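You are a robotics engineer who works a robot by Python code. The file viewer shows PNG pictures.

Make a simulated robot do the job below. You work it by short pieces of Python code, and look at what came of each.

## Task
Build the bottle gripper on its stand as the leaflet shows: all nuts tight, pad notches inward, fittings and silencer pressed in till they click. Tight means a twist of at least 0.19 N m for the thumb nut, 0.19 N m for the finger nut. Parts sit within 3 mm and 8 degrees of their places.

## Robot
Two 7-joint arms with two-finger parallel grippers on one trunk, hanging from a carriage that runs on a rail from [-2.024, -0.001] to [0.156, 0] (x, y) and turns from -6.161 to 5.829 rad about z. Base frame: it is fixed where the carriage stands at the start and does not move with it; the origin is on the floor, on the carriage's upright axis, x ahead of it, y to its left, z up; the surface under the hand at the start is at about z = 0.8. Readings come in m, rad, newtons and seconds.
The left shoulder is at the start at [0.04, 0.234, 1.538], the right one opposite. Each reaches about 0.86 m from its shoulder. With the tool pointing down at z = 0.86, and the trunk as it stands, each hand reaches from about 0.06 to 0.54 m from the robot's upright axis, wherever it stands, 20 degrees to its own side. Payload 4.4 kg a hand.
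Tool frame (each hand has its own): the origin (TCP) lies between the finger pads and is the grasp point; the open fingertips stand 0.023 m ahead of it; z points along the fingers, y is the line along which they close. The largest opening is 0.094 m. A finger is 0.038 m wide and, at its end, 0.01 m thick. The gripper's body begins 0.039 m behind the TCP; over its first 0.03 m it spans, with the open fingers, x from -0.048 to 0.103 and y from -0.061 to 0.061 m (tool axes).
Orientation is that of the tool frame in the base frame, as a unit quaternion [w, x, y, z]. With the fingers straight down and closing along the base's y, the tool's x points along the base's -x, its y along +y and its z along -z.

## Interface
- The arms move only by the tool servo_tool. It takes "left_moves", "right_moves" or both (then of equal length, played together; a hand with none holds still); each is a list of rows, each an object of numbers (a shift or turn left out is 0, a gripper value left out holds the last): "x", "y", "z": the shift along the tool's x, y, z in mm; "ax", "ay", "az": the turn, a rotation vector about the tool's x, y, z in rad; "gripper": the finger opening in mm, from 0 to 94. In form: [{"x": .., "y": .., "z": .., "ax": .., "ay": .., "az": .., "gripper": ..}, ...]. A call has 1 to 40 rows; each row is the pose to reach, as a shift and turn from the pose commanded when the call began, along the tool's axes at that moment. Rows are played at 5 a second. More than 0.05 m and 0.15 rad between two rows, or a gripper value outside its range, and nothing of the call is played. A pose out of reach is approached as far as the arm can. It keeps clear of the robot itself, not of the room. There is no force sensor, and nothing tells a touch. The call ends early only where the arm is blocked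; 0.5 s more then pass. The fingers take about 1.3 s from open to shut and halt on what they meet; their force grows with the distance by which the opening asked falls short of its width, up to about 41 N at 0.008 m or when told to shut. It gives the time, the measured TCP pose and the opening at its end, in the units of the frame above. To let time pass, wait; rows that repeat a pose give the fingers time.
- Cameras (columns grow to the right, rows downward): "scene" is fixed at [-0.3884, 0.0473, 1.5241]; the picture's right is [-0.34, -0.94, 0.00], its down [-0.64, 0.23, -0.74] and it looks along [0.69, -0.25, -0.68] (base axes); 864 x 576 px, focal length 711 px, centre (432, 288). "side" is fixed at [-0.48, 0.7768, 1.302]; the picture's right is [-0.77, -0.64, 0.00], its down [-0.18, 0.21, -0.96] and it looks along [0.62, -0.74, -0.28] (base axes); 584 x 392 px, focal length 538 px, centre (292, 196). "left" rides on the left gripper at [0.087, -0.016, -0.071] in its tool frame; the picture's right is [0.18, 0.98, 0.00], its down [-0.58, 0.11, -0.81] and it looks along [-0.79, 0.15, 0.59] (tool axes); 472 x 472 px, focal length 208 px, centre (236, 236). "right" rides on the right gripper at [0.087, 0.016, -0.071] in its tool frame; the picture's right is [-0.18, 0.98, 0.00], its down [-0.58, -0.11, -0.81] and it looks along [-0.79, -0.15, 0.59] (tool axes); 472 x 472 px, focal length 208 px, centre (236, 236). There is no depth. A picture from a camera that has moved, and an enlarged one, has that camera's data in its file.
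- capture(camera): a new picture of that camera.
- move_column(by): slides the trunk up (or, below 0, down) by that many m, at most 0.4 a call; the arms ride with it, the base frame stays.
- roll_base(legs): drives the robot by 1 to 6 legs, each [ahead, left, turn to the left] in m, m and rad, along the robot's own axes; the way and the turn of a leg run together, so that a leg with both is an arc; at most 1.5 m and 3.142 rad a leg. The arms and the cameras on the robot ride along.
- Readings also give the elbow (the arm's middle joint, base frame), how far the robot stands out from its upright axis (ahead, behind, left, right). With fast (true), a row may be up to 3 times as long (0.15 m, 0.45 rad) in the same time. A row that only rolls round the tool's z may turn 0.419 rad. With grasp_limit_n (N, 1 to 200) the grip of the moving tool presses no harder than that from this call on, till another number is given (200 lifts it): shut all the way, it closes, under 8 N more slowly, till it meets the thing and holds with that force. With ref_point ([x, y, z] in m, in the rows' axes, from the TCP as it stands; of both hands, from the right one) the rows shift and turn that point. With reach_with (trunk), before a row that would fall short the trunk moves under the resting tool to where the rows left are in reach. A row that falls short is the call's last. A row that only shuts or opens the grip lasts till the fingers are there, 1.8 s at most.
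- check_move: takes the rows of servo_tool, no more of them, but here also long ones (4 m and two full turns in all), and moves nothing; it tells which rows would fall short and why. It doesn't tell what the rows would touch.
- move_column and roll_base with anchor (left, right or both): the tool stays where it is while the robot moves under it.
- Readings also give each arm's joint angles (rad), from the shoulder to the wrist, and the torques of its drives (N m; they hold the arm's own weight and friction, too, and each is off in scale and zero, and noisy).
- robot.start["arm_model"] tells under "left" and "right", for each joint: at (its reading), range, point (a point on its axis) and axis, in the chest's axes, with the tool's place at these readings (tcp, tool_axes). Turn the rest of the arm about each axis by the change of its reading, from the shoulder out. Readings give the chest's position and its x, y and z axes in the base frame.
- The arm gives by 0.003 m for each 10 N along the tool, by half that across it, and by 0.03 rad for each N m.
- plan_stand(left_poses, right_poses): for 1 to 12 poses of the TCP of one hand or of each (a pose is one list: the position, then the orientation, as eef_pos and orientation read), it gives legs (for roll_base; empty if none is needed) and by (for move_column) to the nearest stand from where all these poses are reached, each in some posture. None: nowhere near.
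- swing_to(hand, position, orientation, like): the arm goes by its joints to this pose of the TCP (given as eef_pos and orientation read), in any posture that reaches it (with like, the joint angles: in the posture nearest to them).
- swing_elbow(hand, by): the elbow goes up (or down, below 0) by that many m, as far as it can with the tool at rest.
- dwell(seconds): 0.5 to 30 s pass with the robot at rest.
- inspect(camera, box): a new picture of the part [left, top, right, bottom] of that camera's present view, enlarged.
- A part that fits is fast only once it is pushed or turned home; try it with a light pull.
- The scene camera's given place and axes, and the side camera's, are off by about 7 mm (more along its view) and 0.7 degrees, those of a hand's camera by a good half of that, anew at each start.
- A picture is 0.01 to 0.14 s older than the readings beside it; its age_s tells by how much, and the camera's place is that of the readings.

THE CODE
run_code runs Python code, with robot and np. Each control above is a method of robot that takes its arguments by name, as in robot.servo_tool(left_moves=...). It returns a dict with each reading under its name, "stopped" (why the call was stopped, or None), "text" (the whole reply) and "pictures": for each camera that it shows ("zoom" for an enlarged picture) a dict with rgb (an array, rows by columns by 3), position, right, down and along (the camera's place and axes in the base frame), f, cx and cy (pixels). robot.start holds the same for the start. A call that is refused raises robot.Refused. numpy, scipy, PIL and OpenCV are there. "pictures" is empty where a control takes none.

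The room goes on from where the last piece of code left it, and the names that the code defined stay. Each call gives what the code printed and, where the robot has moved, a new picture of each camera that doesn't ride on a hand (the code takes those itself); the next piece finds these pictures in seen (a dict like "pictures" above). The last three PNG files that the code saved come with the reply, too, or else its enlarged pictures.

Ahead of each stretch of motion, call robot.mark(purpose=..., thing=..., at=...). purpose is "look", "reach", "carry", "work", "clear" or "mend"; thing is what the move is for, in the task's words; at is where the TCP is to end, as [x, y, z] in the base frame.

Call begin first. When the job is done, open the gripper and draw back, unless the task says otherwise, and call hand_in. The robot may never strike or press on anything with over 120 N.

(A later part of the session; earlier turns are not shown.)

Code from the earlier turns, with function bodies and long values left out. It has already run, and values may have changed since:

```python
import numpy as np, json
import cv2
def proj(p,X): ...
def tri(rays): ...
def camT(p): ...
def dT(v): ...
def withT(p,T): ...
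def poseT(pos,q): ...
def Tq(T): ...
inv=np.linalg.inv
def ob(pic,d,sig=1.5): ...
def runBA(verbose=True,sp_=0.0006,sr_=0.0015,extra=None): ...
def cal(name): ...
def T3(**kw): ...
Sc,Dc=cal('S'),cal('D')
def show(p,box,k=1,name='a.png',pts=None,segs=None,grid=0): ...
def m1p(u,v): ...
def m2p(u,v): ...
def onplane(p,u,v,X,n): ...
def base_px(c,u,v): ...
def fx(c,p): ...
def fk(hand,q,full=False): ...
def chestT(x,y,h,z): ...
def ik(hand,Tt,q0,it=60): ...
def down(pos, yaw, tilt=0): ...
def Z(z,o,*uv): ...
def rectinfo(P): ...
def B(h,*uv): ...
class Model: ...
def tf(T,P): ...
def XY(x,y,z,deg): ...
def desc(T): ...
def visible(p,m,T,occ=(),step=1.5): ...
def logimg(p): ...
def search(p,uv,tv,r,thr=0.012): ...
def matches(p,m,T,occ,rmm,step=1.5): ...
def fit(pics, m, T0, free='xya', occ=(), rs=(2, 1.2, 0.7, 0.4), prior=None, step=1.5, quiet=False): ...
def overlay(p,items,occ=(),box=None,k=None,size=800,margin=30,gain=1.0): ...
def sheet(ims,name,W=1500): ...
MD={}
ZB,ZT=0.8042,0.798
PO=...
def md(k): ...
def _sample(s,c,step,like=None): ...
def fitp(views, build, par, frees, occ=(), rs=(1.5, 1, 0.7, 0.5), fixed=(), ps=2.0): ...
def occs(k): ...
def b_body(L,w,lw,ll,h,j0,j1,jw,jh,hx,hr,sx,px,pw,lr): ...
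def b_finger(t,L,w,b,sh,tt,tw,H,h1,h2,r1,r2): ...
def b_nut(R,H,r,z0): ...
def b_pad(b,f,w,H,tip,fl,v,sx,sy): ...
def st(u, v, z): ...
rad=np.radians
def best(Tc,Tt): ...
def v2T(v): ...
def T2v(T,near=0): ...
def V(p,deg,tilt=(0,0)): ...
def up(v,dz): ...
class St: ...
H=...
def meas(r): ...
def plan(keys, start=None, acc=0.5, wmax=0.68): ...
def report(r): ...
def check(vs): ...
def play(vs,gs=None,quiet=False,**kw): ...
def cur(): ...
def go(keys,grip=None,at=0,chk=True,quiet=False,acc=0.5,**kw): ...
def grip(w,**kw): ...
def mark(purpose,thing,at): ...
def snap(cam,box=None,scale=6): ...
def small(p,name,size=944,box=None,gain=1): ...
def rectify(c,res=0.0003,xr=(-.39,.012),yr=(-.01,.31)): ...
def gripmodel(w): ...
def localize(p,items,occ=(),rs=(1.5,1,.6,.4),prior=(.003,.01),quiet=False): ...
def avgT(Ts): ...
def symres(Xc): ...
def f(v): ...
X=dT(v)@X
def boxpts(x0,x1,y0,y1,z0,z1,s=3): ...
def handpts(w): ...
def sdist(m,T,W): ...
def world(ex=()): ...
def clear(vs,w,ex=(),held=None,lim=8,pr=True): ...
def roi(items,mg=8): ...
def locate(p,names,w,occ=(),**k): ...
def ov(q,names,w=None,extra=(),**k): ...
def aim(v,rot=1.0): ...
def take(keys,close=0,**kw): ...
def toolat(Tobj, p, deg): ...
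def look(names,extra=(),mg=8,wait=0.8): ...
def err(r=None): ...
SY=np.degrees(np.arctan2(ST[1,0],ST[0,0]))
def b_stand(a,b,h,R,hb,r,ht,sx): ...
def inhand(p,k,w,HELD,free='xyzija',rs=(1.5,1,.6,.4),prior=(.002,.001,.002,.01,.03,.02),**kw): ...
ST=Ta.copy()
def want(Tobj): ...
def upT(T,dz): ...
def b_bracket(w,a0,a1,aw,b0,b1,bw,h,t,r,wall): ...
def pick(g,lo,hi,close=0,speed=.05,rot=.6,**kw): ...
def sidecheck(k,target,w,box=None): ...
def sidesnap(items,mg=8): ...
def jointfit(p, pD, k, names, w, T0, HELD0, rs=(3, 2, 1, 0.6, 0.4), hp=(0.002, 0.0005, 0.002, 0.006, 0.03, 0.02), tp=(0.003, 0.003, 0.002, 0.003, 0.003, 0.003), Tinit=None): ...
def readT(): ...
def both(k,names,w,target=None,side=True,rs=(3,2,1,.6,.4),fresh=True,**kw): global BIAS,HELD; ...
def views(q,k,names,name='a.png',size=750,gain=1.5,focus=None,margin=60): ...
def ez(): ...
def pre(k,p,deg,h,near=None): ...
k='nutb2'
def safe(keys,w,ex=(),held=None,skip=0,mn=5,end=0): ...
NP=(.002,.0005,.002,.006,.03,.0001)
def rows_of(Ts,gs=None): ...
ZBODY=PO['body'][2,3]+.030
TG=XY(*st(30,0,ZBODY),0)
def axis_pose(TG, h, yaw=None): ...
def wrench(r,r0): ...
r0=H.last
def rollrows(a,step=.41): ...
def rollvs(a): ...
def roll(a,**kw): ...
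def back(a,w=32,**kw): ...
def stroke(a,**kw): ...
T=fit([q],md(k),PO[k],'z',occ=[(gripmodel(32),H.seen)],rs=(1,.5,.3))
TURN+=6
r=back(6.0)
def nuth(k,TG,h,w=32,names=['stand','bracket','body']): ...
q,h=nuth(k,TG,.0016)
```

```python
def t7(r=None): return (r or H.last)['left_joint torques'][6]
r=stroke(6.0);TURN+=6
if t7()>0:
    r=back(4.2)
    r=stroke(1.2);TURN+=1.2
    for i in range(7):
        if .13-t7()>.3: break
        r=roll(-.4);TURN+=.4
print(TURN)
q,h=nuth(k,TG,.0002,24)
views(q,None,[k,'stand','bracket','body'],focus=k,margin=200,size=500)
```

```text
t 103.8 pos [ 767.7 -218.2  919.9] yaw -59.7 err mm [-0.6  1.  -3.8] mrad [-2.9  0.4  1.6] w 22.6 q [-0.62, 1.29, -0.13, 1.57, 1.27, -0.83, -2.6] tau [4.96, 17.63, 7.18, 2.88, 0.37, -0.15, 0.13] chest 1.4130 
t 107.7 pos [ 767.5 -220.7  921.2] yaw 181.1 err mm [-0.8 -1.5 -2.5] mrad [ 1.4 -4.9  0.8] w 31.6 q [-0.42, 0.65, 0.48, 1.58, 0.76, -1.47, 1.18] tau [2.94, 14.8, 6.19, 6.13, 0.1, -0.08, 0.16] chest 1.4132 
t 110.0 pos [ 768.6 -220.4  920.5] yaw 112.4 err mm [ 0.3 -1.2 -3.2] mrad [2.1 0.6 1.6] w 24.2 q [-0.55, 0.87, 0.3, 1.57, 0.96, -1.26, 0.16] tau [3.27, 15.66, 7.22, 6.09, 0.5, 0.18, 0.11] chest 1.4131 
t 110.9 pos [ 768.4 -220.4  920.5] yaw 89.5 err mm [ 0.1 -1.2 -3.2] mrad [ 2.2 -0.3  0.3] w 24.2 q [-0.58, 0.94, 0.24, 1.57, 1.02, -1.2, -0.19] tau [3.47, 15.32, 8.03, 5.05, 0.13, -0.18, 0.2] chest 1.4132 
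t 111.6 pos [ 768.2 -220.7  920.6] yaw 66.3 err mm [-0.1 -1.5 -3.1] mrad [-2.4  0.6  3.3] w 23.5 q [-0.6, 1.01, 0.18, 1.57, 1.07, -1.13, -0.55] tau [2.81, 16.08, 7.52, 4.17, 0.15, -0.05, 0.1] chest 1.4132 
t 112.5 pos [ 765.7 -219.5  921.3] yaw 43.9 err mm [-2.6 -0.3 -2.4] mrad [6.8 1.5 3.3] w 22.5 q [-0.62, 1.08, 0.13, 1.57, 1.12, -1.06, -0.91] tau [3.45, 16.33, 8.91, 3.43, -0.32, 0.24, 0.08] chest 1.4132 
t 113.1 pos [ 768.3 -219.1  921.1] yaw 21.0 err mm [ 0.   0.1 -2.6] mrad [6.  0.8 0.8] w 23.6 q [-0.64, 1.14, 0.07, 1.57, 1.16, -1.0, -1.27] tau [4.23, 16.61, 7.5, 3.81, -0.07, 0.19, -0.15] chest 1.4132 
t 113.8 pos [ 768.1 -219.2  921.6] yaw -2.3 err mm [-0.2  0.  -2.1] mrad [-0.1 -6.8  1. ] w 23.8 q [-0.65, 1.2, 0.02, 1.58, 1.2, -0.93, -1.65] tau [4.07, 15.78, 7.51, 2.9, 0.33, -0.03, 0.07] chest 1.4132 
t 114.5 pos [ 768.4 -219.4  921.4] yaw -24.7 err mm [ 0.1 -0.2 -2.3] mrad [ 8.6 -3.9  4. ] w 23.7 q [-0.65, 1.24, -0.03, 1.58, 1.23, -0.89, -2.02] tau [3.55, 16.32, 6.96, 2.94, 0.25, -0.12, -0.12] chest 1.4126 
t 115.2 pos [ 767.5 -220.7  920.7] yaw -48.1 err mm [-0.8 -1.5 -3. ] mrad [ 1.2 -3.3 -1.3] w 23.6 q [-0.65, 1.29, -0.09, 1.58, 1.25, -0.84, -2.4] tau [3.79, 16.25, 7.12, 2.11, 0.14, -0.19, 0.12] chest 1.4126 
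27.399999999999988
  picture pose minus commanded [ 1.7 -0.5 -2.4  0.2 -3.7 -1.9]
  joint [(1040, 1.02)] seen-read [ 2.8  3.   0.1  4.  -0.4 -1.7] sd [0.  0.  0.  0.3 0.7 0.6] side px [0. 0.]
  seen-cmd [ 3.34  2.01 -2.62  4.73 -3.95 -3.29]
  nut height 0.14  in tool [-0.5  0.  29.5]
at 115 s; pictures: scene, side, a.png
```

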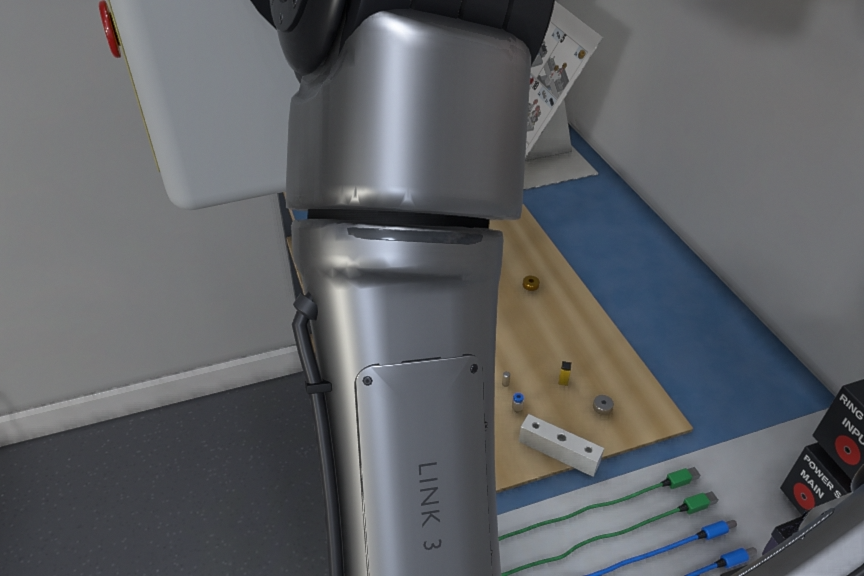

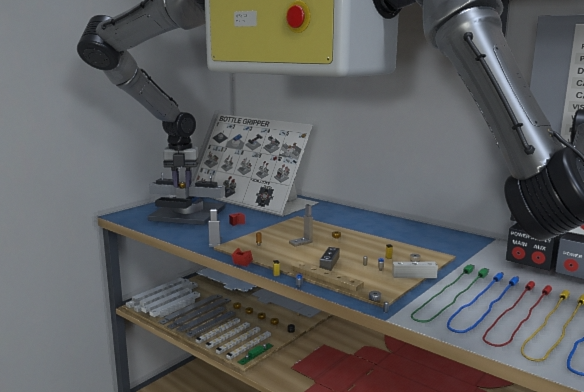

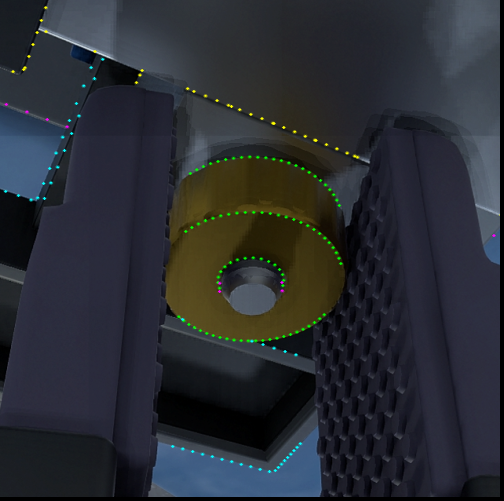

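```python
pa=H.p
r=play([cur()]+rollvs(-.07),[0,None],grasp_limit_n=34)
for i in range(3):
    if .13-t7()>.38: break
    r=roll(-.07)
q,h=nuth(k,TG,.0001,24)
def nutview(q,T,R=16,res=.06,hh=.014):
    a,b=np.meshgrid(np.arange(-R,R,res),np.arange(-R,R,res));W=T[:3,3]+np.stack([a,-b,0*a],-1)*1e-3+[0,0,hh]
    uv=proj(q,W.reshape(-1,3)).reshape(*a.shape,2).astype(np.float32)-.5
    return np.clip(cv2.remap(q['rgb'],uv[...,0],uv[...,1],cv2.INTER_CUBIC)*2.0,0,255).astype(np.uint8)
pD=sidesnap([(md('stand'),ST),(md('body'),PO['body'])]);T=fit([pD],md('stand'),ST,'ya',occ=occs('stand'));print(desc(inv(ST)@T))
sheet([nutview(withT(pa,H.hist[-2][2]@X),PO[k]),nutview(q,PO[k]),small(pD,None,600,pD['box'],1.4)],'a.png',1800)
```

```text
t 116.6 pos [ 767.6 -220.9  920.7] yaw -52.2 err mm [-0.7 -1.7 -3. ] mrad [-1.3 -3.3 -1.2] w 23.0 q [-0.64, 1.29, -0.1, 1.58, 1.26, -0.83, -2.47] tau [4.36, 14.93, 5.96, 1.36, -0.11, 0.04, 0.3] chest 1.4127 
t 117.2 pos [ 768.6 -220.9  921.6] yaw -56.1 err mm [ 0.3 -1.7 -2.1] mrad [ 1.6 -5.1 -0.1] w 22.7 q [-0.64, 1.3, -0.11, 1.58, 1.26, -0.83, -2.53] tau [3.95, 15.42, 5.56, 1.22, 0.16, 0.07, 0.16] chest 1.4126 
t 117.7 pos [ 768.3 -220.7  921.5] yaw -59.6 err mm [ 0.  -1.5 -2.2] mrad [ 9.8 -0.6 -0.2] w 22.3 q [-0.63, 1.3, -0.12, 1.58, 1.27, -0.82, -2.59] tau [3.75, 15.58, 5.77, 1.46, -0.03, 0.18, -0.16] chest 1.4126 
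t 118.2 pos [ 768.4 -221.   921.5] yaw -63.1 err mm [ 0.1 -1.8 -2.2] mrad [18.8 -4.   2. ] w 22.5 q [-0.63, 1.31, -0.13, 1.58, 1.28, -0.82, -2.65] tau [3.72, 15.39, 5.27, 2.85, -0.06, 0.06, -0.31] chest 1.4126 
  picture pose minus commanded [ 0.  -0.7 -1.  18.3 -1.1  1.2]
  joint [(1039, 0.95)] seen-read [ 3.5  2.6 -1.3 14.   0.7 -2.1] sd [0.  0.  0.  0.3 0.7 0.6] side px [0. 0.]
  seen-cmd [ 3.57  1.33 -2.88 32.55 -1.84 -0.46]
  nut height 0.05  in tool [-1.1 -0.  29.3]
  fit n [203] med px 0.54 inl 0.81 d [ 0.   -0.09  0.    0.    0.   -0.59]
pos [ 0.   -0.09  0.  ] yaw -0.03 zaxis [0. 0. 1.]
at 118 s; pictures: scene, side, a.png
```

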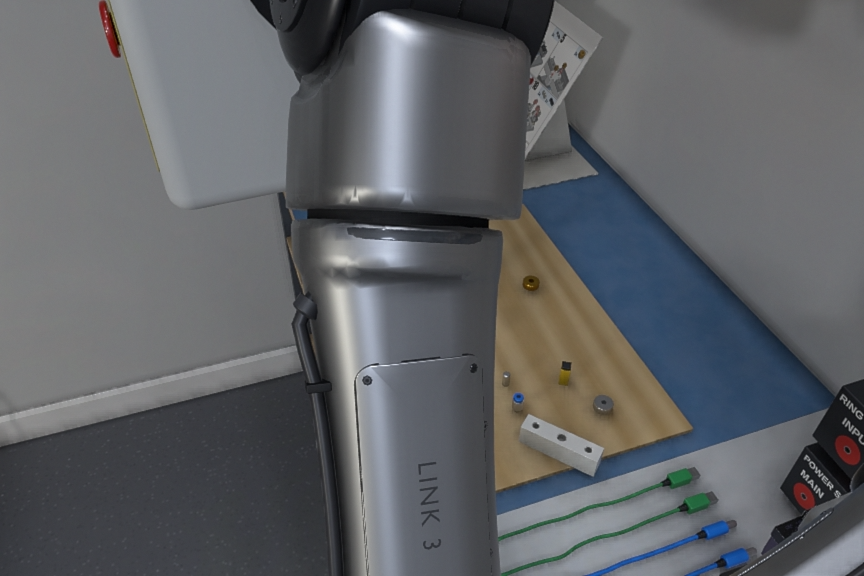

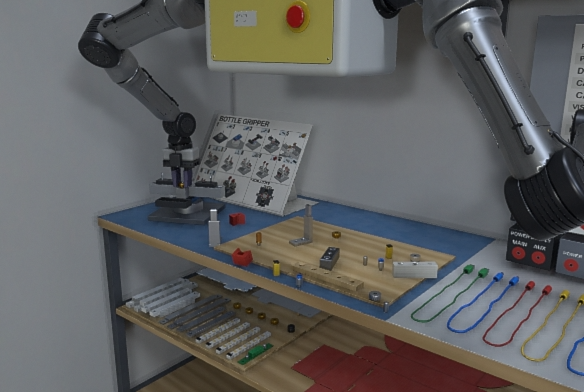

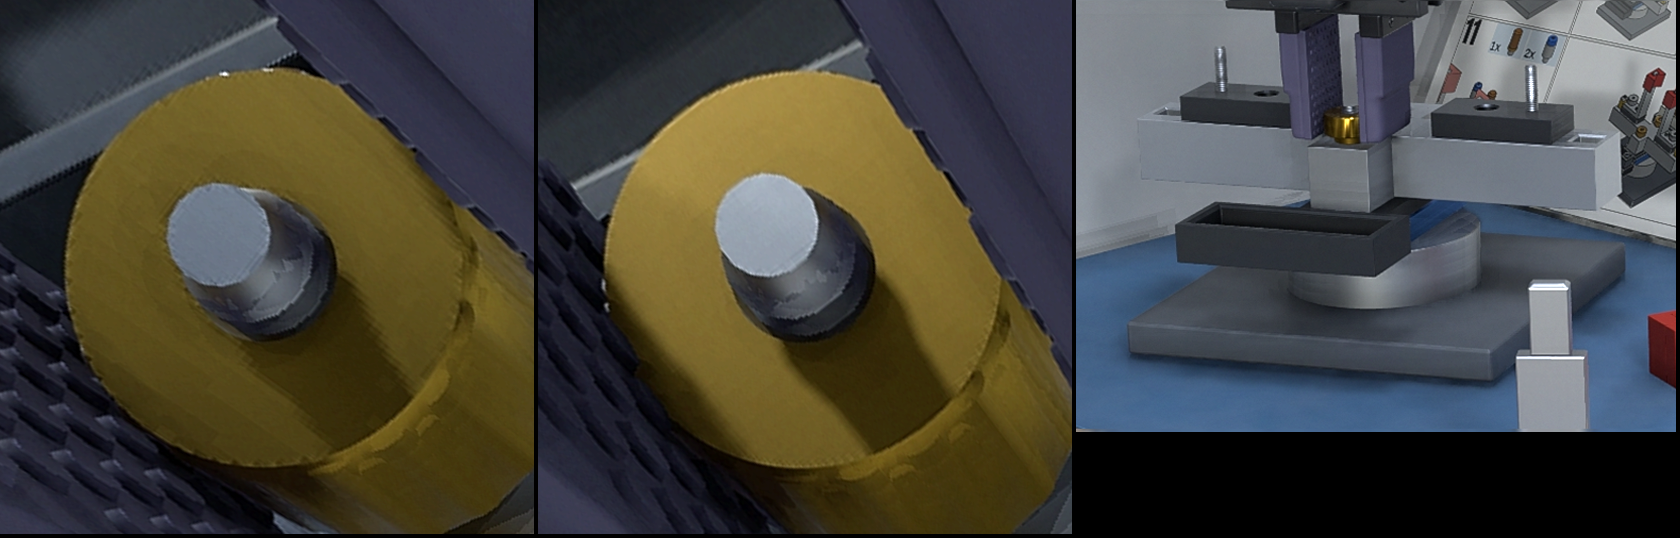

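```python
PO[k]=TG.copy()
mark('clear','thumb nut',up(cur(),.06))
r=grip(32)
H.off=np.array([.0015,.0005,-.0025,0,-.003,.002])
k='nutb1';YW=125
g=pre(k,[0,0,28.7],YW,0,YW)
c=cur();c[4:]=0
keys=[(up(c,.065),.1,.025),(V([.52,-.30,.975],40),.23,.1),(aim(up(g,.11)),.23,.04),(aim(up(g,.022)),.1)]
safe(keys,40,skip=3);clear([up(g,.03),g],40)
mark('reach','thumb nut',g)
r=go(keys,grip=40,at=.35)
BIAS=np.array([.0015,.001,-.001,0,0,0])
q=both(None,[k],40,rs=(4,3,2,1,.6,.4));print(desc(inv(H.seen)@PO[k]))
views(q,None,[k],size=400)
```

```text
t 119.2 pos [ 767.4 -219.3  920.8] yaw -64.2 err mm [-0.9 -0.1 -2.9] mrad [-0.1 -3.9  2. ] w 32.3 q [-0.63, 1.31, -0.13, 1.58, 1.28, -0.82, -2.67] tau [4.83, 15.45, 6.4, 1.89, 0.08, 0.03, 0.1] chest 1.4126 
clearance {}
clearance {'nutb1': (7.5, 'finger', 0.67), 'board': (5.7, 'finger', 1.0)}
t 126.0 pos [ 302.  -354.7  855.6] yaw 125.1 err mm [ 0.2 -1.1 -1.8] mrad [ 1.3 -4.7  7.4] w 40.3 q [-0.08, -0.04, -0.22, 1.68, -0.05, -1.6, 0.79] tau [7.63, -3.04, -0.33, 8.62, 0.15, 0.05, 0.12] chest 1.4123 
  picture pose minus commanded [-0.1 -1.5 -1.3  0.3 -4.4  5.6]
  joint [(150, 0.65)] seen-read [ 1.8  0.4 -1.3  0.   0.7  0.5] sd [0.3 0.2 0.4 3.  2.9 2.9] side px [0. 0.]
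  seen-cmd [ 1.88 -0.91 -2.85  0.83 -3.87  7.03]
pos [ 1.26  0.73 50.35] yaw 125.05 zaxis [ 0.0022 -0.0046 -1.    ]
at 126 s; pictures: scene, side, a.png
```

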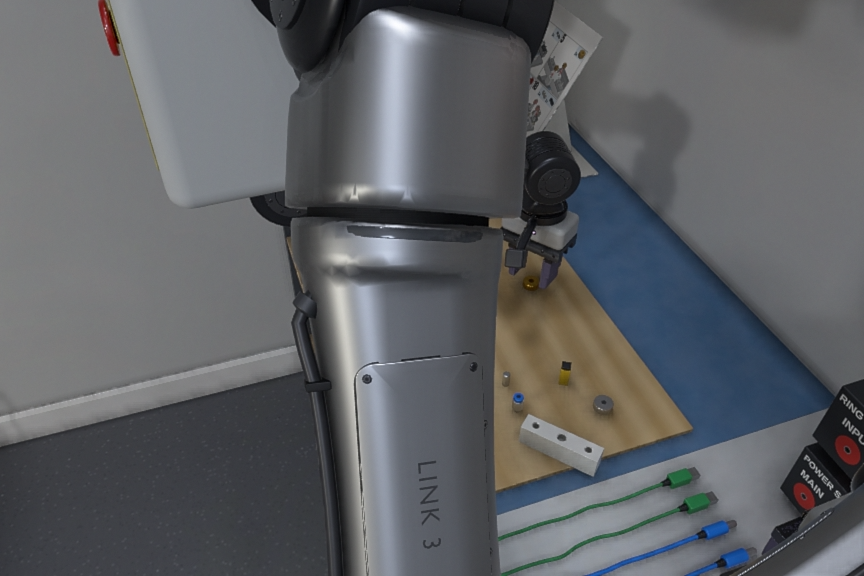

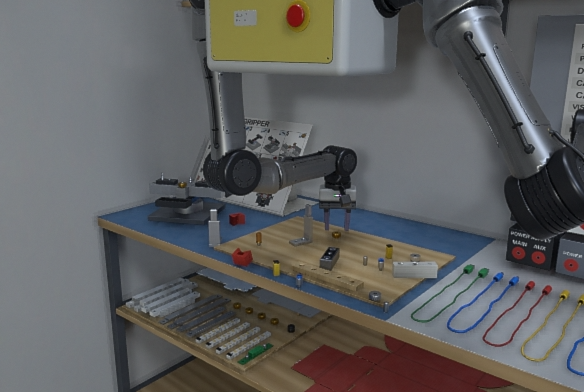

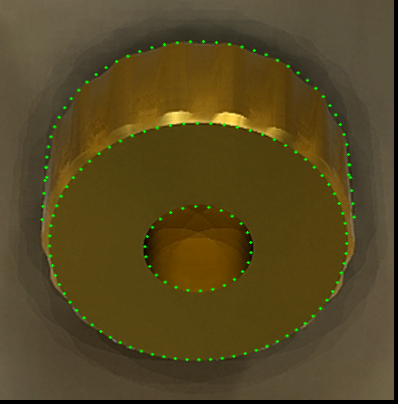

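```python
H.off[1]+=.0003
r=pick(g,21,27,speed=.04)
HELD=np.eye(4);HELD[:3,:3]=np.diag([1,-1,-1]);HELD[2,3]=.0287
TG=XY(*st(-30,0,ZBODY),0)
over=V(st(-30,0,.9085+.005+.0287),272)-np.array([.003,.0024,-.003,0,0,0])
keys=[(up(cur(),.11),.15,.04),(V([.52,-.30,.975],190),.23,.1),(up(over,.028),.2,.02),(over,.05)]
safe(keys,25,[k],(md(k),HELD),skip=2,mn=3)
mark('carry','thumb nut',V(st(-30,0,ZBODY+.0287),0))
r=go(keys)
BIAS=np.array([.0034,.0025,-.001,0,0,0])
q=both(k,['stand','bracket','body','nutb2'],25,target=TG,rs=(3,2,1,.6,.4),hp=NP,side=False)
views(q,k,['stand','bracket','body','nutb2'],focus=k,margin=350,size=600)
print(check([T2v(H.cmd@dT([0,0,.02,0,0,-b]),H.yaw+b) for b in np.arange(-.4,-6.1,-.4)]))
```

```text
t 127.1 pos [ 300.9 -353.6  835.3] yaw 125.1 err mm [-0.5 -1.1 -0.5] mrad [ 1.8  1.2 -2.1] w 40.3 q [-0.08, -0.04, -0.22, 1.61, -0.06, -1.54, 0.8] tau [7.35, -3.25, -0.25, 8.65, 0.2, 0.06, 0.09] chest 1.4123 
t 128.3 pos [ 301.  -353.4  835.2] yaw 125.1 err mm [-0.4 -0.9 -0.6] mrad [ 2.7 -0.6 -1.2] w 23.9 q [-0.08, -0.04, -0.22, 1.61, -0.06, -1.54, 0.8] tau [8.04, -3.92, -0.46, 8.44, 0.15, 0.0, 0.13] chest 1.4123 
clearance {}
t 133.8 pos [ 793.4 -273.6  943.9] yaw 271.9 err mm [-1.9 -0.6 -1.3] mrad [-1.  -5.7 -0.1] w 23.9 q [0.3, 0.21, 1.13, 1.46, -0.19, -1.77, 1.97] tau [10.01, 11.17, -1.57, 8.52, 0.16, 0.06, 0.12] chest 1.4131 
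  picture pose minus commanded [-0.7 -0.5 -1.3 -2.2 -7.2  1.5]
  joint [(1122, 0.61), (109, 0.55)] seen-read [ 4.   2.3 -0.6  4.4  0.4 -2.6] sd [0.1 0.1 0.  0.4 0.8 0.6] side px [0. 0.]
  seen-cmd [ 2.68  1.81 -1.92  2.81 -6.03 -1.95]
  in hand pos [-0.39  0.11 29.47] yaw -0.00 zaxis [ 0.0056  0.0003 -1.    ]
  PART vs target pos [-0.38 -0.38 22.38] yaw -87.84 zaxis [-0.0021  0.0004  1.    ]
every row is in reach
at 134 s; pictures: scene, side, a.png
```

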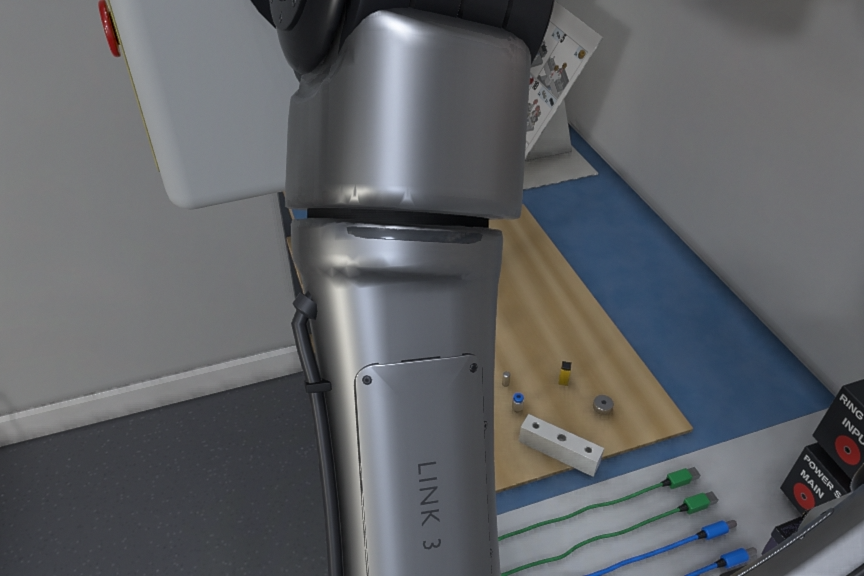

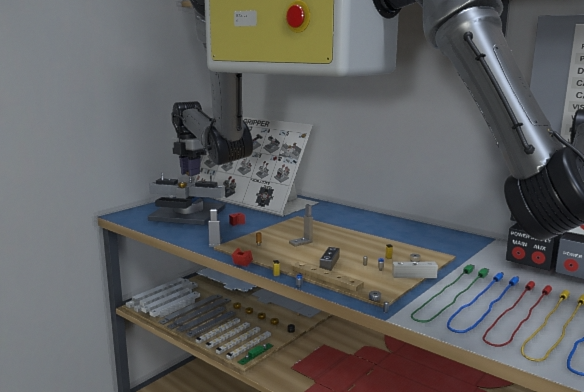

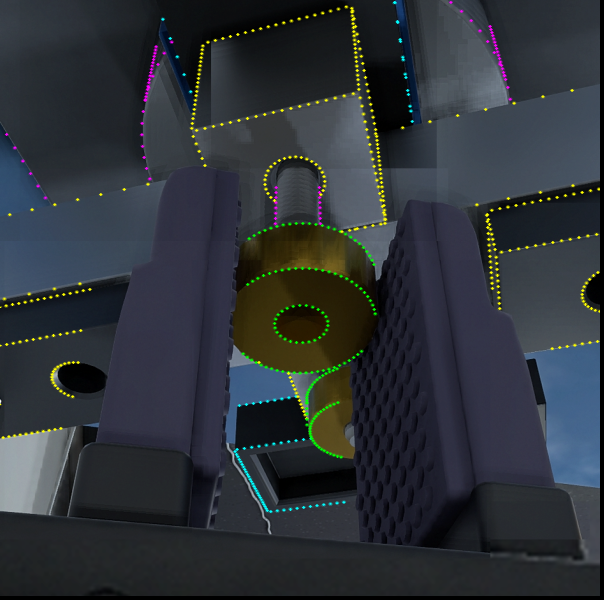

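```python
BIAS=H.bias.copy();HELD[:3,:3]=np.diag([1,-1,-1]);r0=H.last;e0=ez()
H.off[:2]=[.0029,.0021]
r=go([(aim(axis_pose(TG,.019),.5),.02,.001),(aim(axis_pose(TG,.012),.5),.015)],chk=False);F=wrench(r,r0);print(np.round(F,1))
assert err()[2]-e0<.0025 and F[2]<7
r=go([(aim(axis_pose(TG,.0015),.5),.015)],chk=False);print(np.round(wrench(r,r0),1))
mark('work','thumb nut',cur())
r=roll(-5.9);TURN=5.9
q=both(k,['stand','bracket','body','nutb2'],25,target=TG,hp=NP,side=False)
h=(inv(TG)@PO[k])[2,3]
assert .003<h<.0045
for i in range(3):
    r=back(6.0,grasp_limit_n=34);r=stroke(6.0);TURN+=6
q,h=nuth(k,TG,.0003,24);print(TURN)
views(q,None,[k,'stand','bracket','body'],focus=k,margin=200,size=500)
```

```text
t 134.9 pos [ 795.1 -271.8  932.3] yaw 271.9 err mm [-0.4  1.3 -2.5] mrad [ 0.4 -8.7 -1.1] w 23.9 q [0.3, 0.21, 1.14, 1.42, -0.18, -1.73, 1.97] tau [10.46, 11.57, -1.64, 8.76, 0.09, 0.1, 0.16] chest 1.4131 
[-0.3  0.3 -0.8 -0.1  0.  -0. ]
t 135.9 pos [ 794.8 -274.1  926.9] yaw 271.9 err mm [-0.7 -1.   2.6] mrad [ 1.8 -3.1  4.7] w 23.9 q [0.3, 0.21, 1.14, 1.4, -0.19, -1.72, 1.98] tau [8.14, 10.43, -0.24, 4.81, -0.21, 1.52, 0.14] chest 1.4134 
[-9.9  2.4 15.  -0.2 -0.1 -0. ]
t 139.6 pos [ 794.6 -272.   924.1] yaw -65.9 err mm [-0.9  1.1 -0.2] mrad [5.  4.7 3.6] w 22.1 q [-0.33, 1.06, 0.0, 1.4, 1.12, -1.17, -2.92] tau [5.92, 17.58, 7.61, 2.74, -0.15, 1.04, 0.1] chest 1.4133 
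  picture pose minus commanded [-1.4  0.4  0.4  5.   1.6  3.8]
  joint [(1027, 0.8), (109, 0.61)] seen-read [ 4.   2.2 -1.3  7.3 -0.8 -1.6] sd [0.1 0.1 0.  0.5 0.9 0.6] side px [0. 0.]
  seen-cmd [ 2.88  2.91 -1.19 12.27  2.38  2.03]
  in hand pos [ 0.5   0.15 27.7 ] yaw -0.00 zaxis [ 0.0085  0.0003 -1.    ]
  PART vs target pos [0.09 0.05 4.  ] yaw -65.50 zaxis [ 0.0062 -0.0132  0.9999]
t 143.6 pos [ 794.7 -274.1  921.3] yaw 278.0 err mm [-0.8 -1.  -3. ] mrad [ 6.7 -6.4  7.3] w 32.4 q [0.3, 0.21, 1.14, 1.39, -0.19, -1.7, 2.08] tau [10.06, 11.64, -1.88, 8.26, 0.08, -0.04, 0.13] chest 1.4133 
t 148.5 pos [ 795.4 -273.6  920.9] yaw -66.3 err mm [-0.1 -0.5 -3.4] mrad [-2.2 -0.8  2.4] w 24.0 q [-0.32, 1.06, -0.03, 1.38, 1.13, -1.14, -2.93] tau [5.99, 20.26, 8.45, 4.83, 0.37, -0.27, 0.18] chest 1.4139 
t 153.6 pos [ 794.5 -273.6  922.1] yaw 277.9 err mm [-1.  -0.5 -2.2] mrad [ 5.2 -6.4  7.3] w 31.8 q [0.3, 0.21, 1.14, 1.39, -0.18, -1.7, 2.08] tau [9.91, 11.22, -1.56, 8.28, 0.16, 0.11, 0.11] chest 1.4138 
t 158.3 pos [ 794.8 -272.1  921.5] yaw -66.3 err mm [-0.7  1.  -2.8] mrad [-2.2  3.   4.6] w 22.1 q [-0.33, 1.07, -0.02, 1.39, 1.13, -1.15, -2.92] tau [6.61, 19.8, 8.72, 3.98, -0.08, 0.39, 0.17] chest 1.4116 
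t 162.4 pos [ 795.  -272.6  921.5] yaw 277.8 err mm [-0.5  0.5 -2.8] mrad [ 3.9 -1.9  3.4] w 32.2 q [0.3, 0.21, 1.13, 1.39, -0.18, -1.7, 2.09] tau [10.82, 12.12, -1.59, 8.43, 0.17, 0.02, 0.13] chest 1.4130 
t 166.7 pos [ 795.5 -273.6  920.7] yaw -66.4 err mm [ 0.  -0.5 -3.6] mrad [-3.9 -0.2 -0.4] w 23.6 q [-0.32, 1.07, -0.03, 1.38, 1.14, -1.14, -2.92] tau [6.92, 21.64, 9.61, 4.45, 0.09, -0.04, 0.09] chest 1.4120 
  picture pose minus commanded [ 0.  -0.1 -4.2 -4.5 -0.2 -1.1]
  joint [(903, 0.73)] seen-read [ 3.3  2.1 -0.8  9.9  1.1 -1. ] sd [0.  0.1 0.  0.5 0.9 0.6] side px [0. 0.]
  seen-cmd [ 3.29  1.79 -4.67  5.73  0.91 -1.78]
  nut height 0.24  in tool [-0.8  0.2 28. ]
23.9
at 167 s; pictures: scene, side, a.png
```

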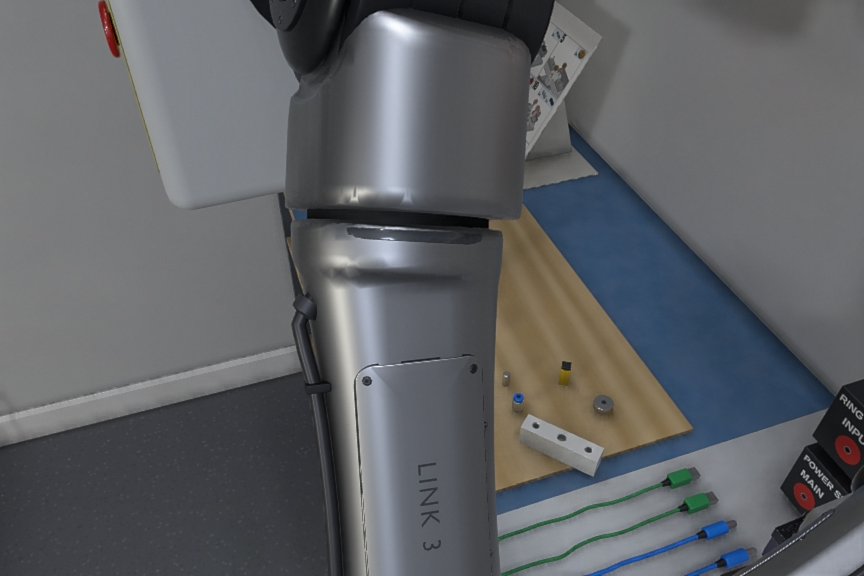

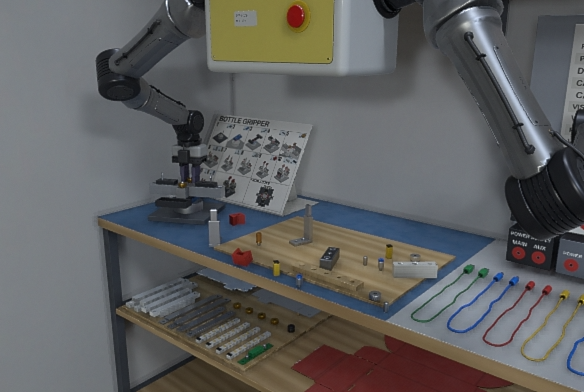

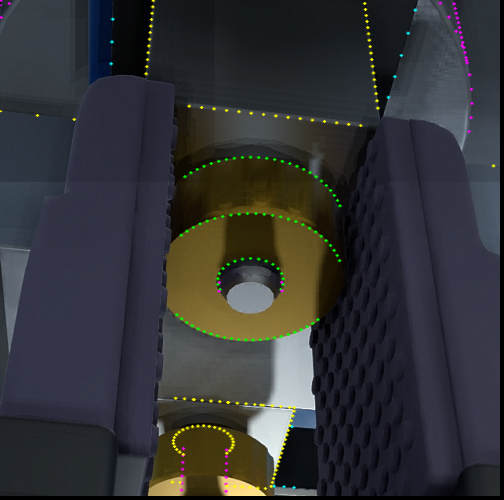

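```python
r=back(2.8);r=stroke(1.1);TURN+=1.1
for i in range(12):
    if .13-t7()>.36: break
    r=roll(-.12,quiet=True);TURN+=.12;print(round(TURN,2),'twist %.2f lag %.1f w %.1f'%(.13-t7(),err()[3]*1e3,r['left_gripper_width']*1e3))
q,h=nuth(k,TG,.0001,24)
views(q,None,[k,'stand','bracket','body'],focus=k,margin=200,size=400)
```

```text
t 169.3 pos [ 797.1 -273.6  921.8] yaw 94.3 err mm [ 1.6 -0.5 -2.5] mrad [ 1.3 -4.6  3.2] w 31.2 q [-0.21, 0.69, 0.42, 1.39, 0.71, -1.5, -0.4] tau [5.64, 16.44, 6.04, 6.6, 0.12, 0.01, 0.17] chest 1.4129 
t 171.1 pos [ 794.6 -273.5  921.5] yaw 31.4 err mm [-0.9 -0.4 -2.8] mrad [4.1 0.3 2. ] w 22.4 q [-0.28, 0.86, 0.23, 1.39, 0.91, -1.35, -1.35] tau [5.77, 19.83, 7.91, 4.56, -0.44, 0.36, 0.08] chest 1.4129 
25.12 twist 0.06 lag 4.8 w 22.4
25.24 twist -0.01 lag 6.7 w 22.4
25.36 twist 0.04 lag -0.3 w 22.4
25.48 twist 0.01 lag 3.6 w 22.4
25.6 twist 0.01 lag 5.5 w 22.4
25.72 twist 0.06 lag 1.3 w 22.4
25.84 twist 0.10 lag 6.6 w 22.4
25.96 twist 0.21 lag 8.6 w 22.4
26.08 twist 0.27 lag 5.3 w 22.5
26.2 twist 0.41 lag 16.4 w 22.5
  picture pose minus commanded [-0.4  1.5 -3.4 16.2  0.3  3.3]
  joint [(848, 1.08)] seen-read [ 3.1  2.8 -1.3 11.8 -0.1 -1.1] sd [0.  0.  0.  0.4 0.7 0.7] side px [0. 0.]
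  seen-cmd [ 1.87  3.68 -3.95 28.15  0.77  3.55]
  nut height 0.13  in tool [ 1.6  0.4 28.8]
at 176 s; pictures: scene, side, a.png
```

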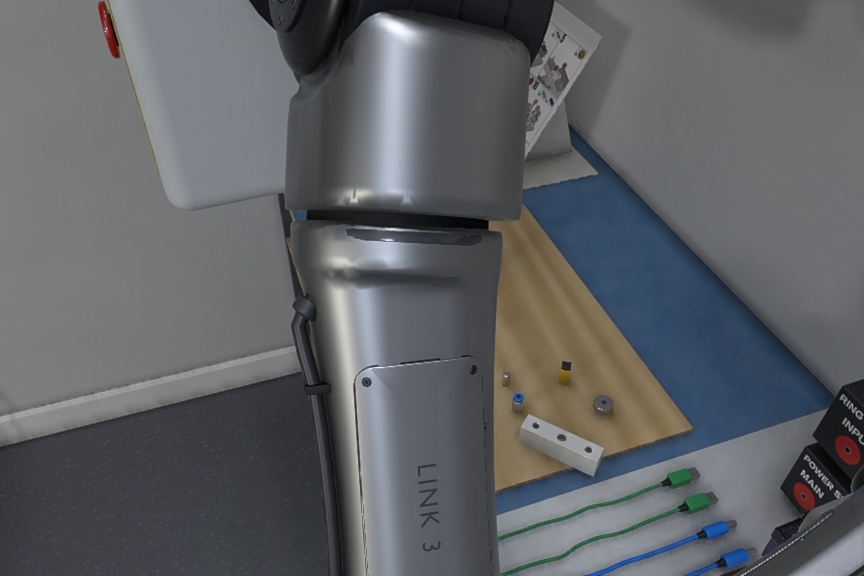

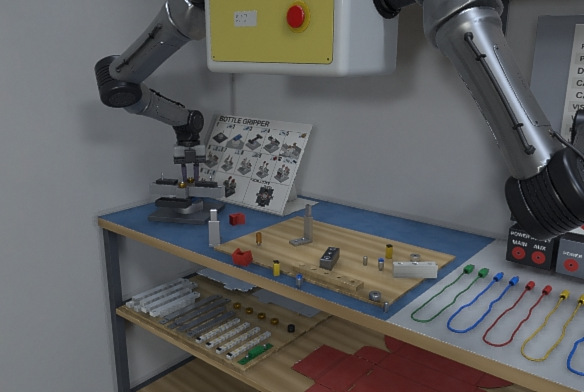

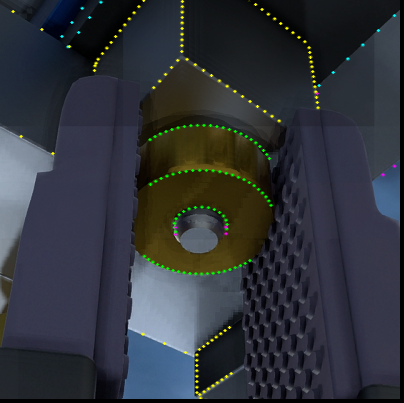

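```python
PO[k]=TG.copy()
mark('clear','thumb nut',up(cur(),.06))
r=grip(32)
def b_pin(R,L,c): return Model().cylinder(0,0,R,c,L-c,top=False,bottom=False).circle(0,0,L,R-c).circle(0,0,L-c,R).circle(0,0,c,R)
MD['pin']=b_pin(5,21,1);PO['pin1'][2,3]=ZB;PO['pin2'][2,3]=.7972
H.off=np.array([.0015,.0005,-.0025,0,0,.002])
k='pin1';YW=SY-90
g=pre(k,[0,0,38.5],YW,0,YW)
c=cur();c[4:]=0
keys=[(up(c,.06),.1,.025),(V([.45,-.25,.97],0),.23,.1),(aim(up(g,.075)),.23,.05),(aim(up(g,.022)),.1)]
safe(keys,24,skip=3);clear([up(g,.03),g],24,lim=15)
mark('reach','dowel pin',g)
r=go(keys,grip=24,at=.35)
BIAS=np.array([.001,.001,-.001,0,0,0])
q=both(None,[k,'fit1','white','sensor1','cam'],24,rs=(4,3,2,1,.6,.4));print(desc(inv(H.seen)@PO[k]))
m,(T,),P_pin=fitp([([q,Sc,Dc],PO[k])],b_pin,dict(R=5,L=21,c=1),['xy'],lambda p:[(gripmodel(24),H.seen)] if p is q else [],rs=(1,.6,.4))
views(q,None,[k,'fit1','white','sensor1','cam'],size=800)
```

```text
t 177.6 pos [ 795.3 -272.7  922.1] yaw -37.8 err mm [-0.2  0.4 -2.2] mrad [-4.4  0.8  4.1] w 32.6 q [-0.32, 1.02, 0.04, 1.39, 1.09, -1.2, -2.45] tau [5.28, 18.76, 7.18, 4.16, 0.06, 0.1, 0.08] chest 1.4119 
clearance {'fit1': (11.4, 'finger', 1.0)}
clearance {'fit1': (12.0, 'finger', 1.0), 'pin1': (7.0, 'finger', 0.67)}
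t 182.7 pos [ 141.6 -241.5  867.1] yaw 26.3 err mm [ 0.6  1.4 -0.1] mrad [-5.5 -1.  -2.3] w 24.6 q [-0.2, -0.06, -0.7, 1.74, -0.18, -1.62, -0.47] tau [3.5, -7.53, -1.61, 8.58, 0.09, 0.03, 0.14] chest 1.4137 
  picture pose minus commanded [ 1.1  1.6 -0.3 -5.4  0.4 -1.4]
  joint [(207, 1.07)] seen-read [ 0.6  0.2 -0.  -4.6  2.4 -4. ] sd [0.1 0.1 0.2 1.  2.6 1.7] side px [0. 0.]
  seen-cmd [  1.42   1.68  -0.2  -10.06   2.08  -5.9 ]
pos [-0.95  1.   62.8 ] yaw 26.09 zaxis [ 0.008   0.0016 -1.    ]
{'R': 4.98, 'L': 21.66, 'c': 0.98} med 0.68 inl 0.79
    pos [ 142.39 -242.43  804.2 ] yaw 0.00 zaxis [0. 0. 1.]
at 183 s; pictures: scene, side, a.png
```

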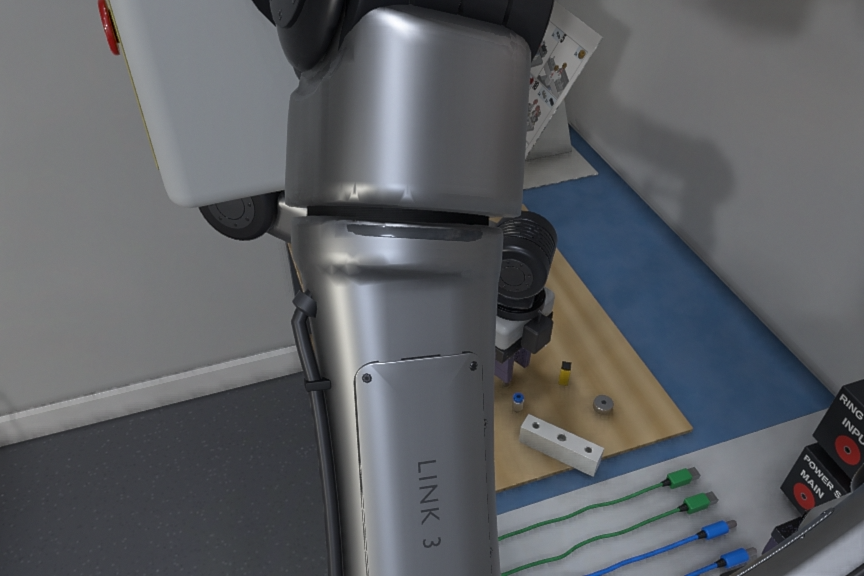

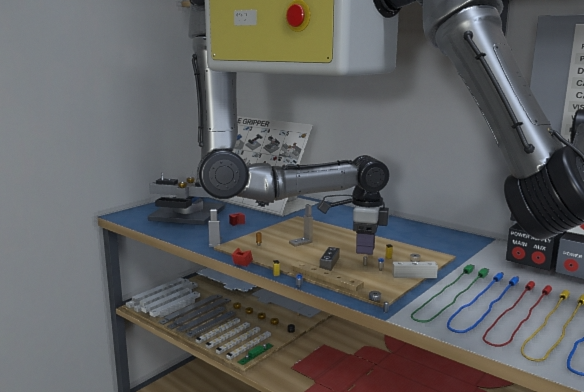

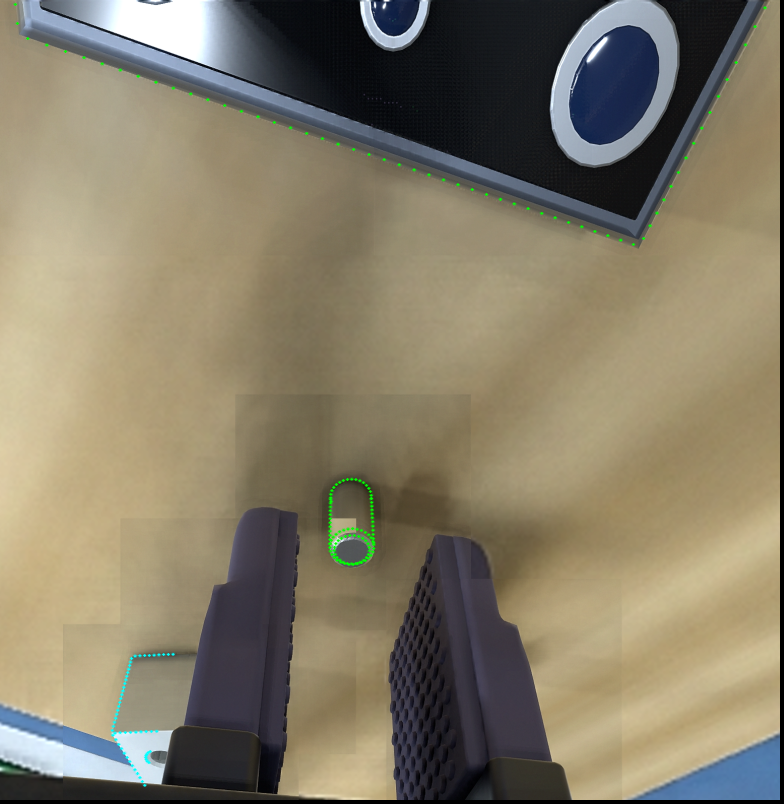

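```python
src=open('mot.py').read();a=src.index('def snap(');b=src.index('def small(')
s=src[a:b].replace("m=np.zeros(w.shape[:2],bool);m[3:-3,3:-3]=True","m=np.zeros(w.shape[:2],bool);m[3:-3,3:-3]=True;m&=~done[sl]").replace("if done[sl].mean()>0.97: continue","if done[max(b,y0)*scale+3:min(b+th,y1)*scale-3,max(a,x0)*scale+3:min(a+tw,x1)*scale-3].mean()>0.97: continue")
exec(s);open('mot.py','a').write(s)
MD['pin']=b_pin(5,21.8,1)
g=pre(k,[-4*np.cos(rad(YW)),-4*np.sin(rad(YW)),39],YW,0,YW)
H.off=np.array([.0014,.0013,-.0008,-.005,0,-.002])
r=pick(g,6.5,11.5,speed=.04)
HELD=np.eye(4);HELD[:3,:3]=np.diag([1,-1,-1]);HELD[:3,3]=[.004,0,.039]
def onbody(x,z,deg=0): return PO['body']@XY(x*1e-3,0,z*1e-3,deg)
TG=onbody(56.15,30)
OFFS=np.array([.0033,.0021,-.0025,.004,0,0])
over=axis_pose(TG,.017,YW)-OFFS
keys=[(up(cur(),.11),.15,.05),(V([.45,-.24,.985],YW),.23,.1),(up(over,.035),.2,.025),(over,.05)]
safe(keys,10,[k],(md(k),HELD),skip=2,mn=3)
mark('carry','dowel pin',axis_pose(TG,0,YW))
r=go(keys)
BIAS=np.array([.0036,.0024,-.001,0,0,0]);ASM=['body','stand','bracket','nutb1','nutb2']
q=both(k,ASM,10,target=TG,rs=(3,2,1,.6,.4),hp=NP)
views(q,k,ASM,focus=k,margin=350,size=700)
```

```text
t 183.7 pos [ 137.5 -245.1  843.7] yaw 26.8 err mm [-0.1  0.4 -0.3] mrad [-0.2 -1.5 -3.6] w 24.6 q [-0.18, -0.07, -0.69, 1.65, -0.18, -1.55, -0.46] tau [4.38, -7.55, -1.34, 8.52, 0.18, 0.02, 0.14] chest 1.4137 
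t 185.7 pos [ 137.9 -245.1  843.6] yaw 26.9 err mm [ 0.3  0.4 -0.4] mrad [1.7 3.  3.6] w 8.6 q [-0.19, -0.07, -0.69, 1.65, -0.16, -1.55, -0.46] tau [4.11, -8.02, -1.35, 8.45, 0.14, -0.01, 0.11] chest 1.4137 
clearance {'body': (8.4, 'held', 1.0)}
t 190.8 pos [ 828.  -221.9  946.3] yaw 26.3 err mm [-0.6  0.7 -3.6] mrad [-1.5 -2.4  1.5] w 8.6 q [-0.42, 0.8, 0.49, 1.43, 0.89, -1.43, -1.58] tau [3.32, 17.54, 6.79, 5.67, 0.11, -0.06, 0.12] chest 1.4132 
  picture pose minus commanded [-0.6  1.3 -2.6 -2.2 -3.6  3.4]
  joint [(1132, 0.81), (44, 0.79), (28, 0.87), (441, 0.41)] seen-read [ 3.2  2.2 -0.8  3.3  0.6  0.1] sd [0.  0.  0.1 0.4 0.6 0.6] side px [ 0.1 -0.1]
  seen-cmd [ 2.57  3.25 -3.91  1.44 -2.38  2.58]
  in hand pos [ 4.34  0.12 38.69] yaw 0.00 zaxis [ 0.001  -0.0003 -1.    ]
  PART vs target pos [ 0.07  1.19 15.88] yaw -0.25 zaxis [0.0044 0.0013 1.    ]
at 191 s; pictures: scene, side, a.png
```

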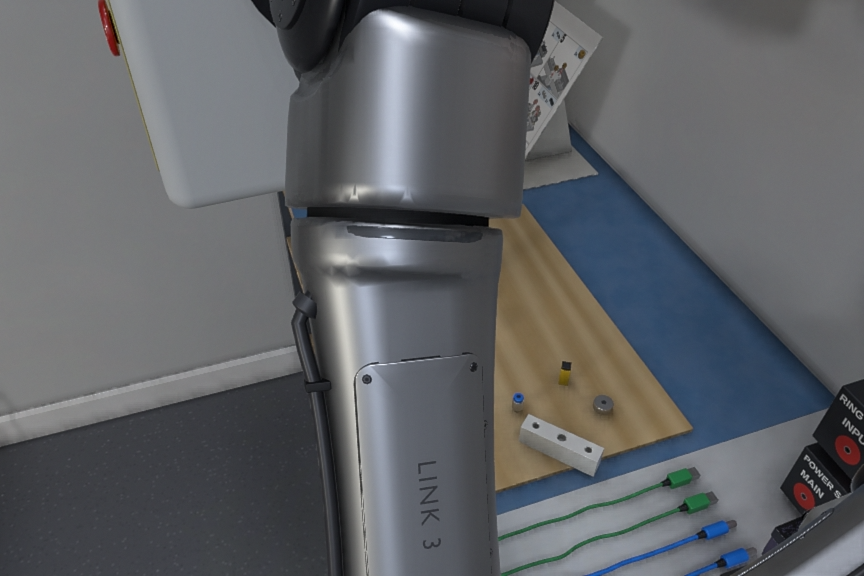

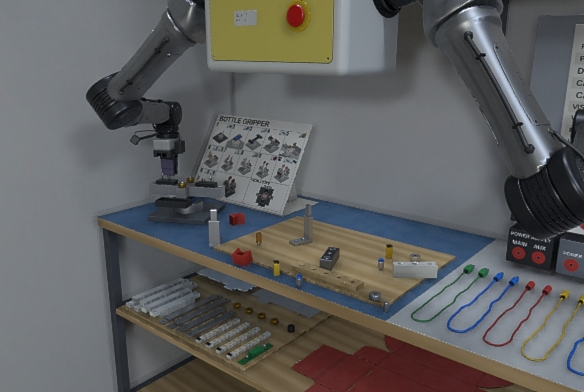

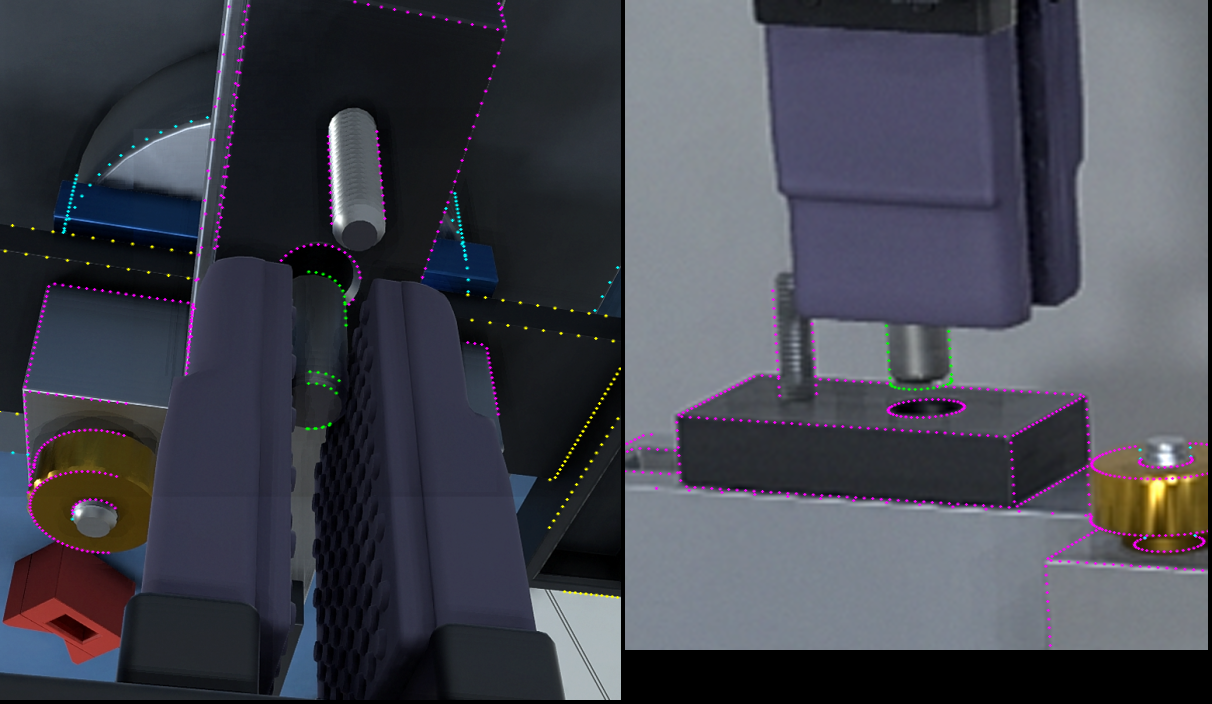

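```python
def soften(gain=.7,prior=None):
    # blend the last seen offset with the usual one: friction undoes part of it on the next move
    pr=OFFS if prior is None else prior;H.off=gain*H.off+(1-gain)*pr
BIAS=H.bias.copy();HELD[:3,:3]=np.diag([1,-1,-1]);r0=H.last;e0=ez();soften()
r=go([(aim(axis_pose(TG,.0135),.5),.015,.001),(aim(axis_pose(TG,.007),.5),.015)],chk=False);F=wrench(r,r0);print(np.round(F,1))
if err()[2]-e0<.003 and F[2]<8:
    r=go([(aim(axis_pose(TG,-.0015),.5),.015)],chk=False);print(np.round(wrench(r,r0),1))
q=both(k,ASM,10,target=TG,rs=(2,1,.6,.4),hp=NP)
views(q,k,ASM,focus=k,margin=250,size=600)
```

```text
t 191.8 pos [ 828.5 -223.1  939.5] yaw 26.3 err mm [-0.3  0.4 -1.1] mrad [-0.4 -3.2  2.4] w 8.6 q [-0.4, 0.8, 0.47, 1.41, 0.89, -1.42, -1.59] tau [3.01, 15.7, 5.62, 3.94, -0.14, 0.4, 0.13] chest 1.4133 
[-3.3  2.1  8.  -0.  -0.1 -0. ]
t 192.9 pos [ 828.5 -222.7  936.9] yaw 26.3 err mm [-0.3  0.7  4.8] mrad [0.7 3.1 1.8] w 8.9 q [-0.39, 0.8, 0.46, 1.4, 0.89, -1.41, -1.59] tau [2.2, 12.36, 3.91, 1.65, -0.7, 1.6, 0.05] chest 1.4132 
[-9.1  6.4 22.1  0.1 -0.   0.1]
  picture pose minus commanded [0.9 0.7 5.4 0.6 1.  3. ]
  joint [(1086, 0.87), (24, 0.98), (7, 0.96), (443, 0.46)] seen-read [ 3.5  1.8 -0.9  3.9 -0.8  4.2] sd [0.  0.  0.1 0.4 0.5 0.6] side px [ 0.1 -0.1]
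  seen-cmd [3.78 2.5  4.18 4.52 1.22 6.63]
  in hand pos [ 3.8   0.18 37.58] yaw 0.00 zaxis [-0.0033  0.0001 -1.    ]
  PART vs target pos [ 0.01 -0.68  7.27] yaw -0.20 zaxis [ 0.0009 -0.0045  1.    ]
at 193 s; pictures: scene, side, a.png
```

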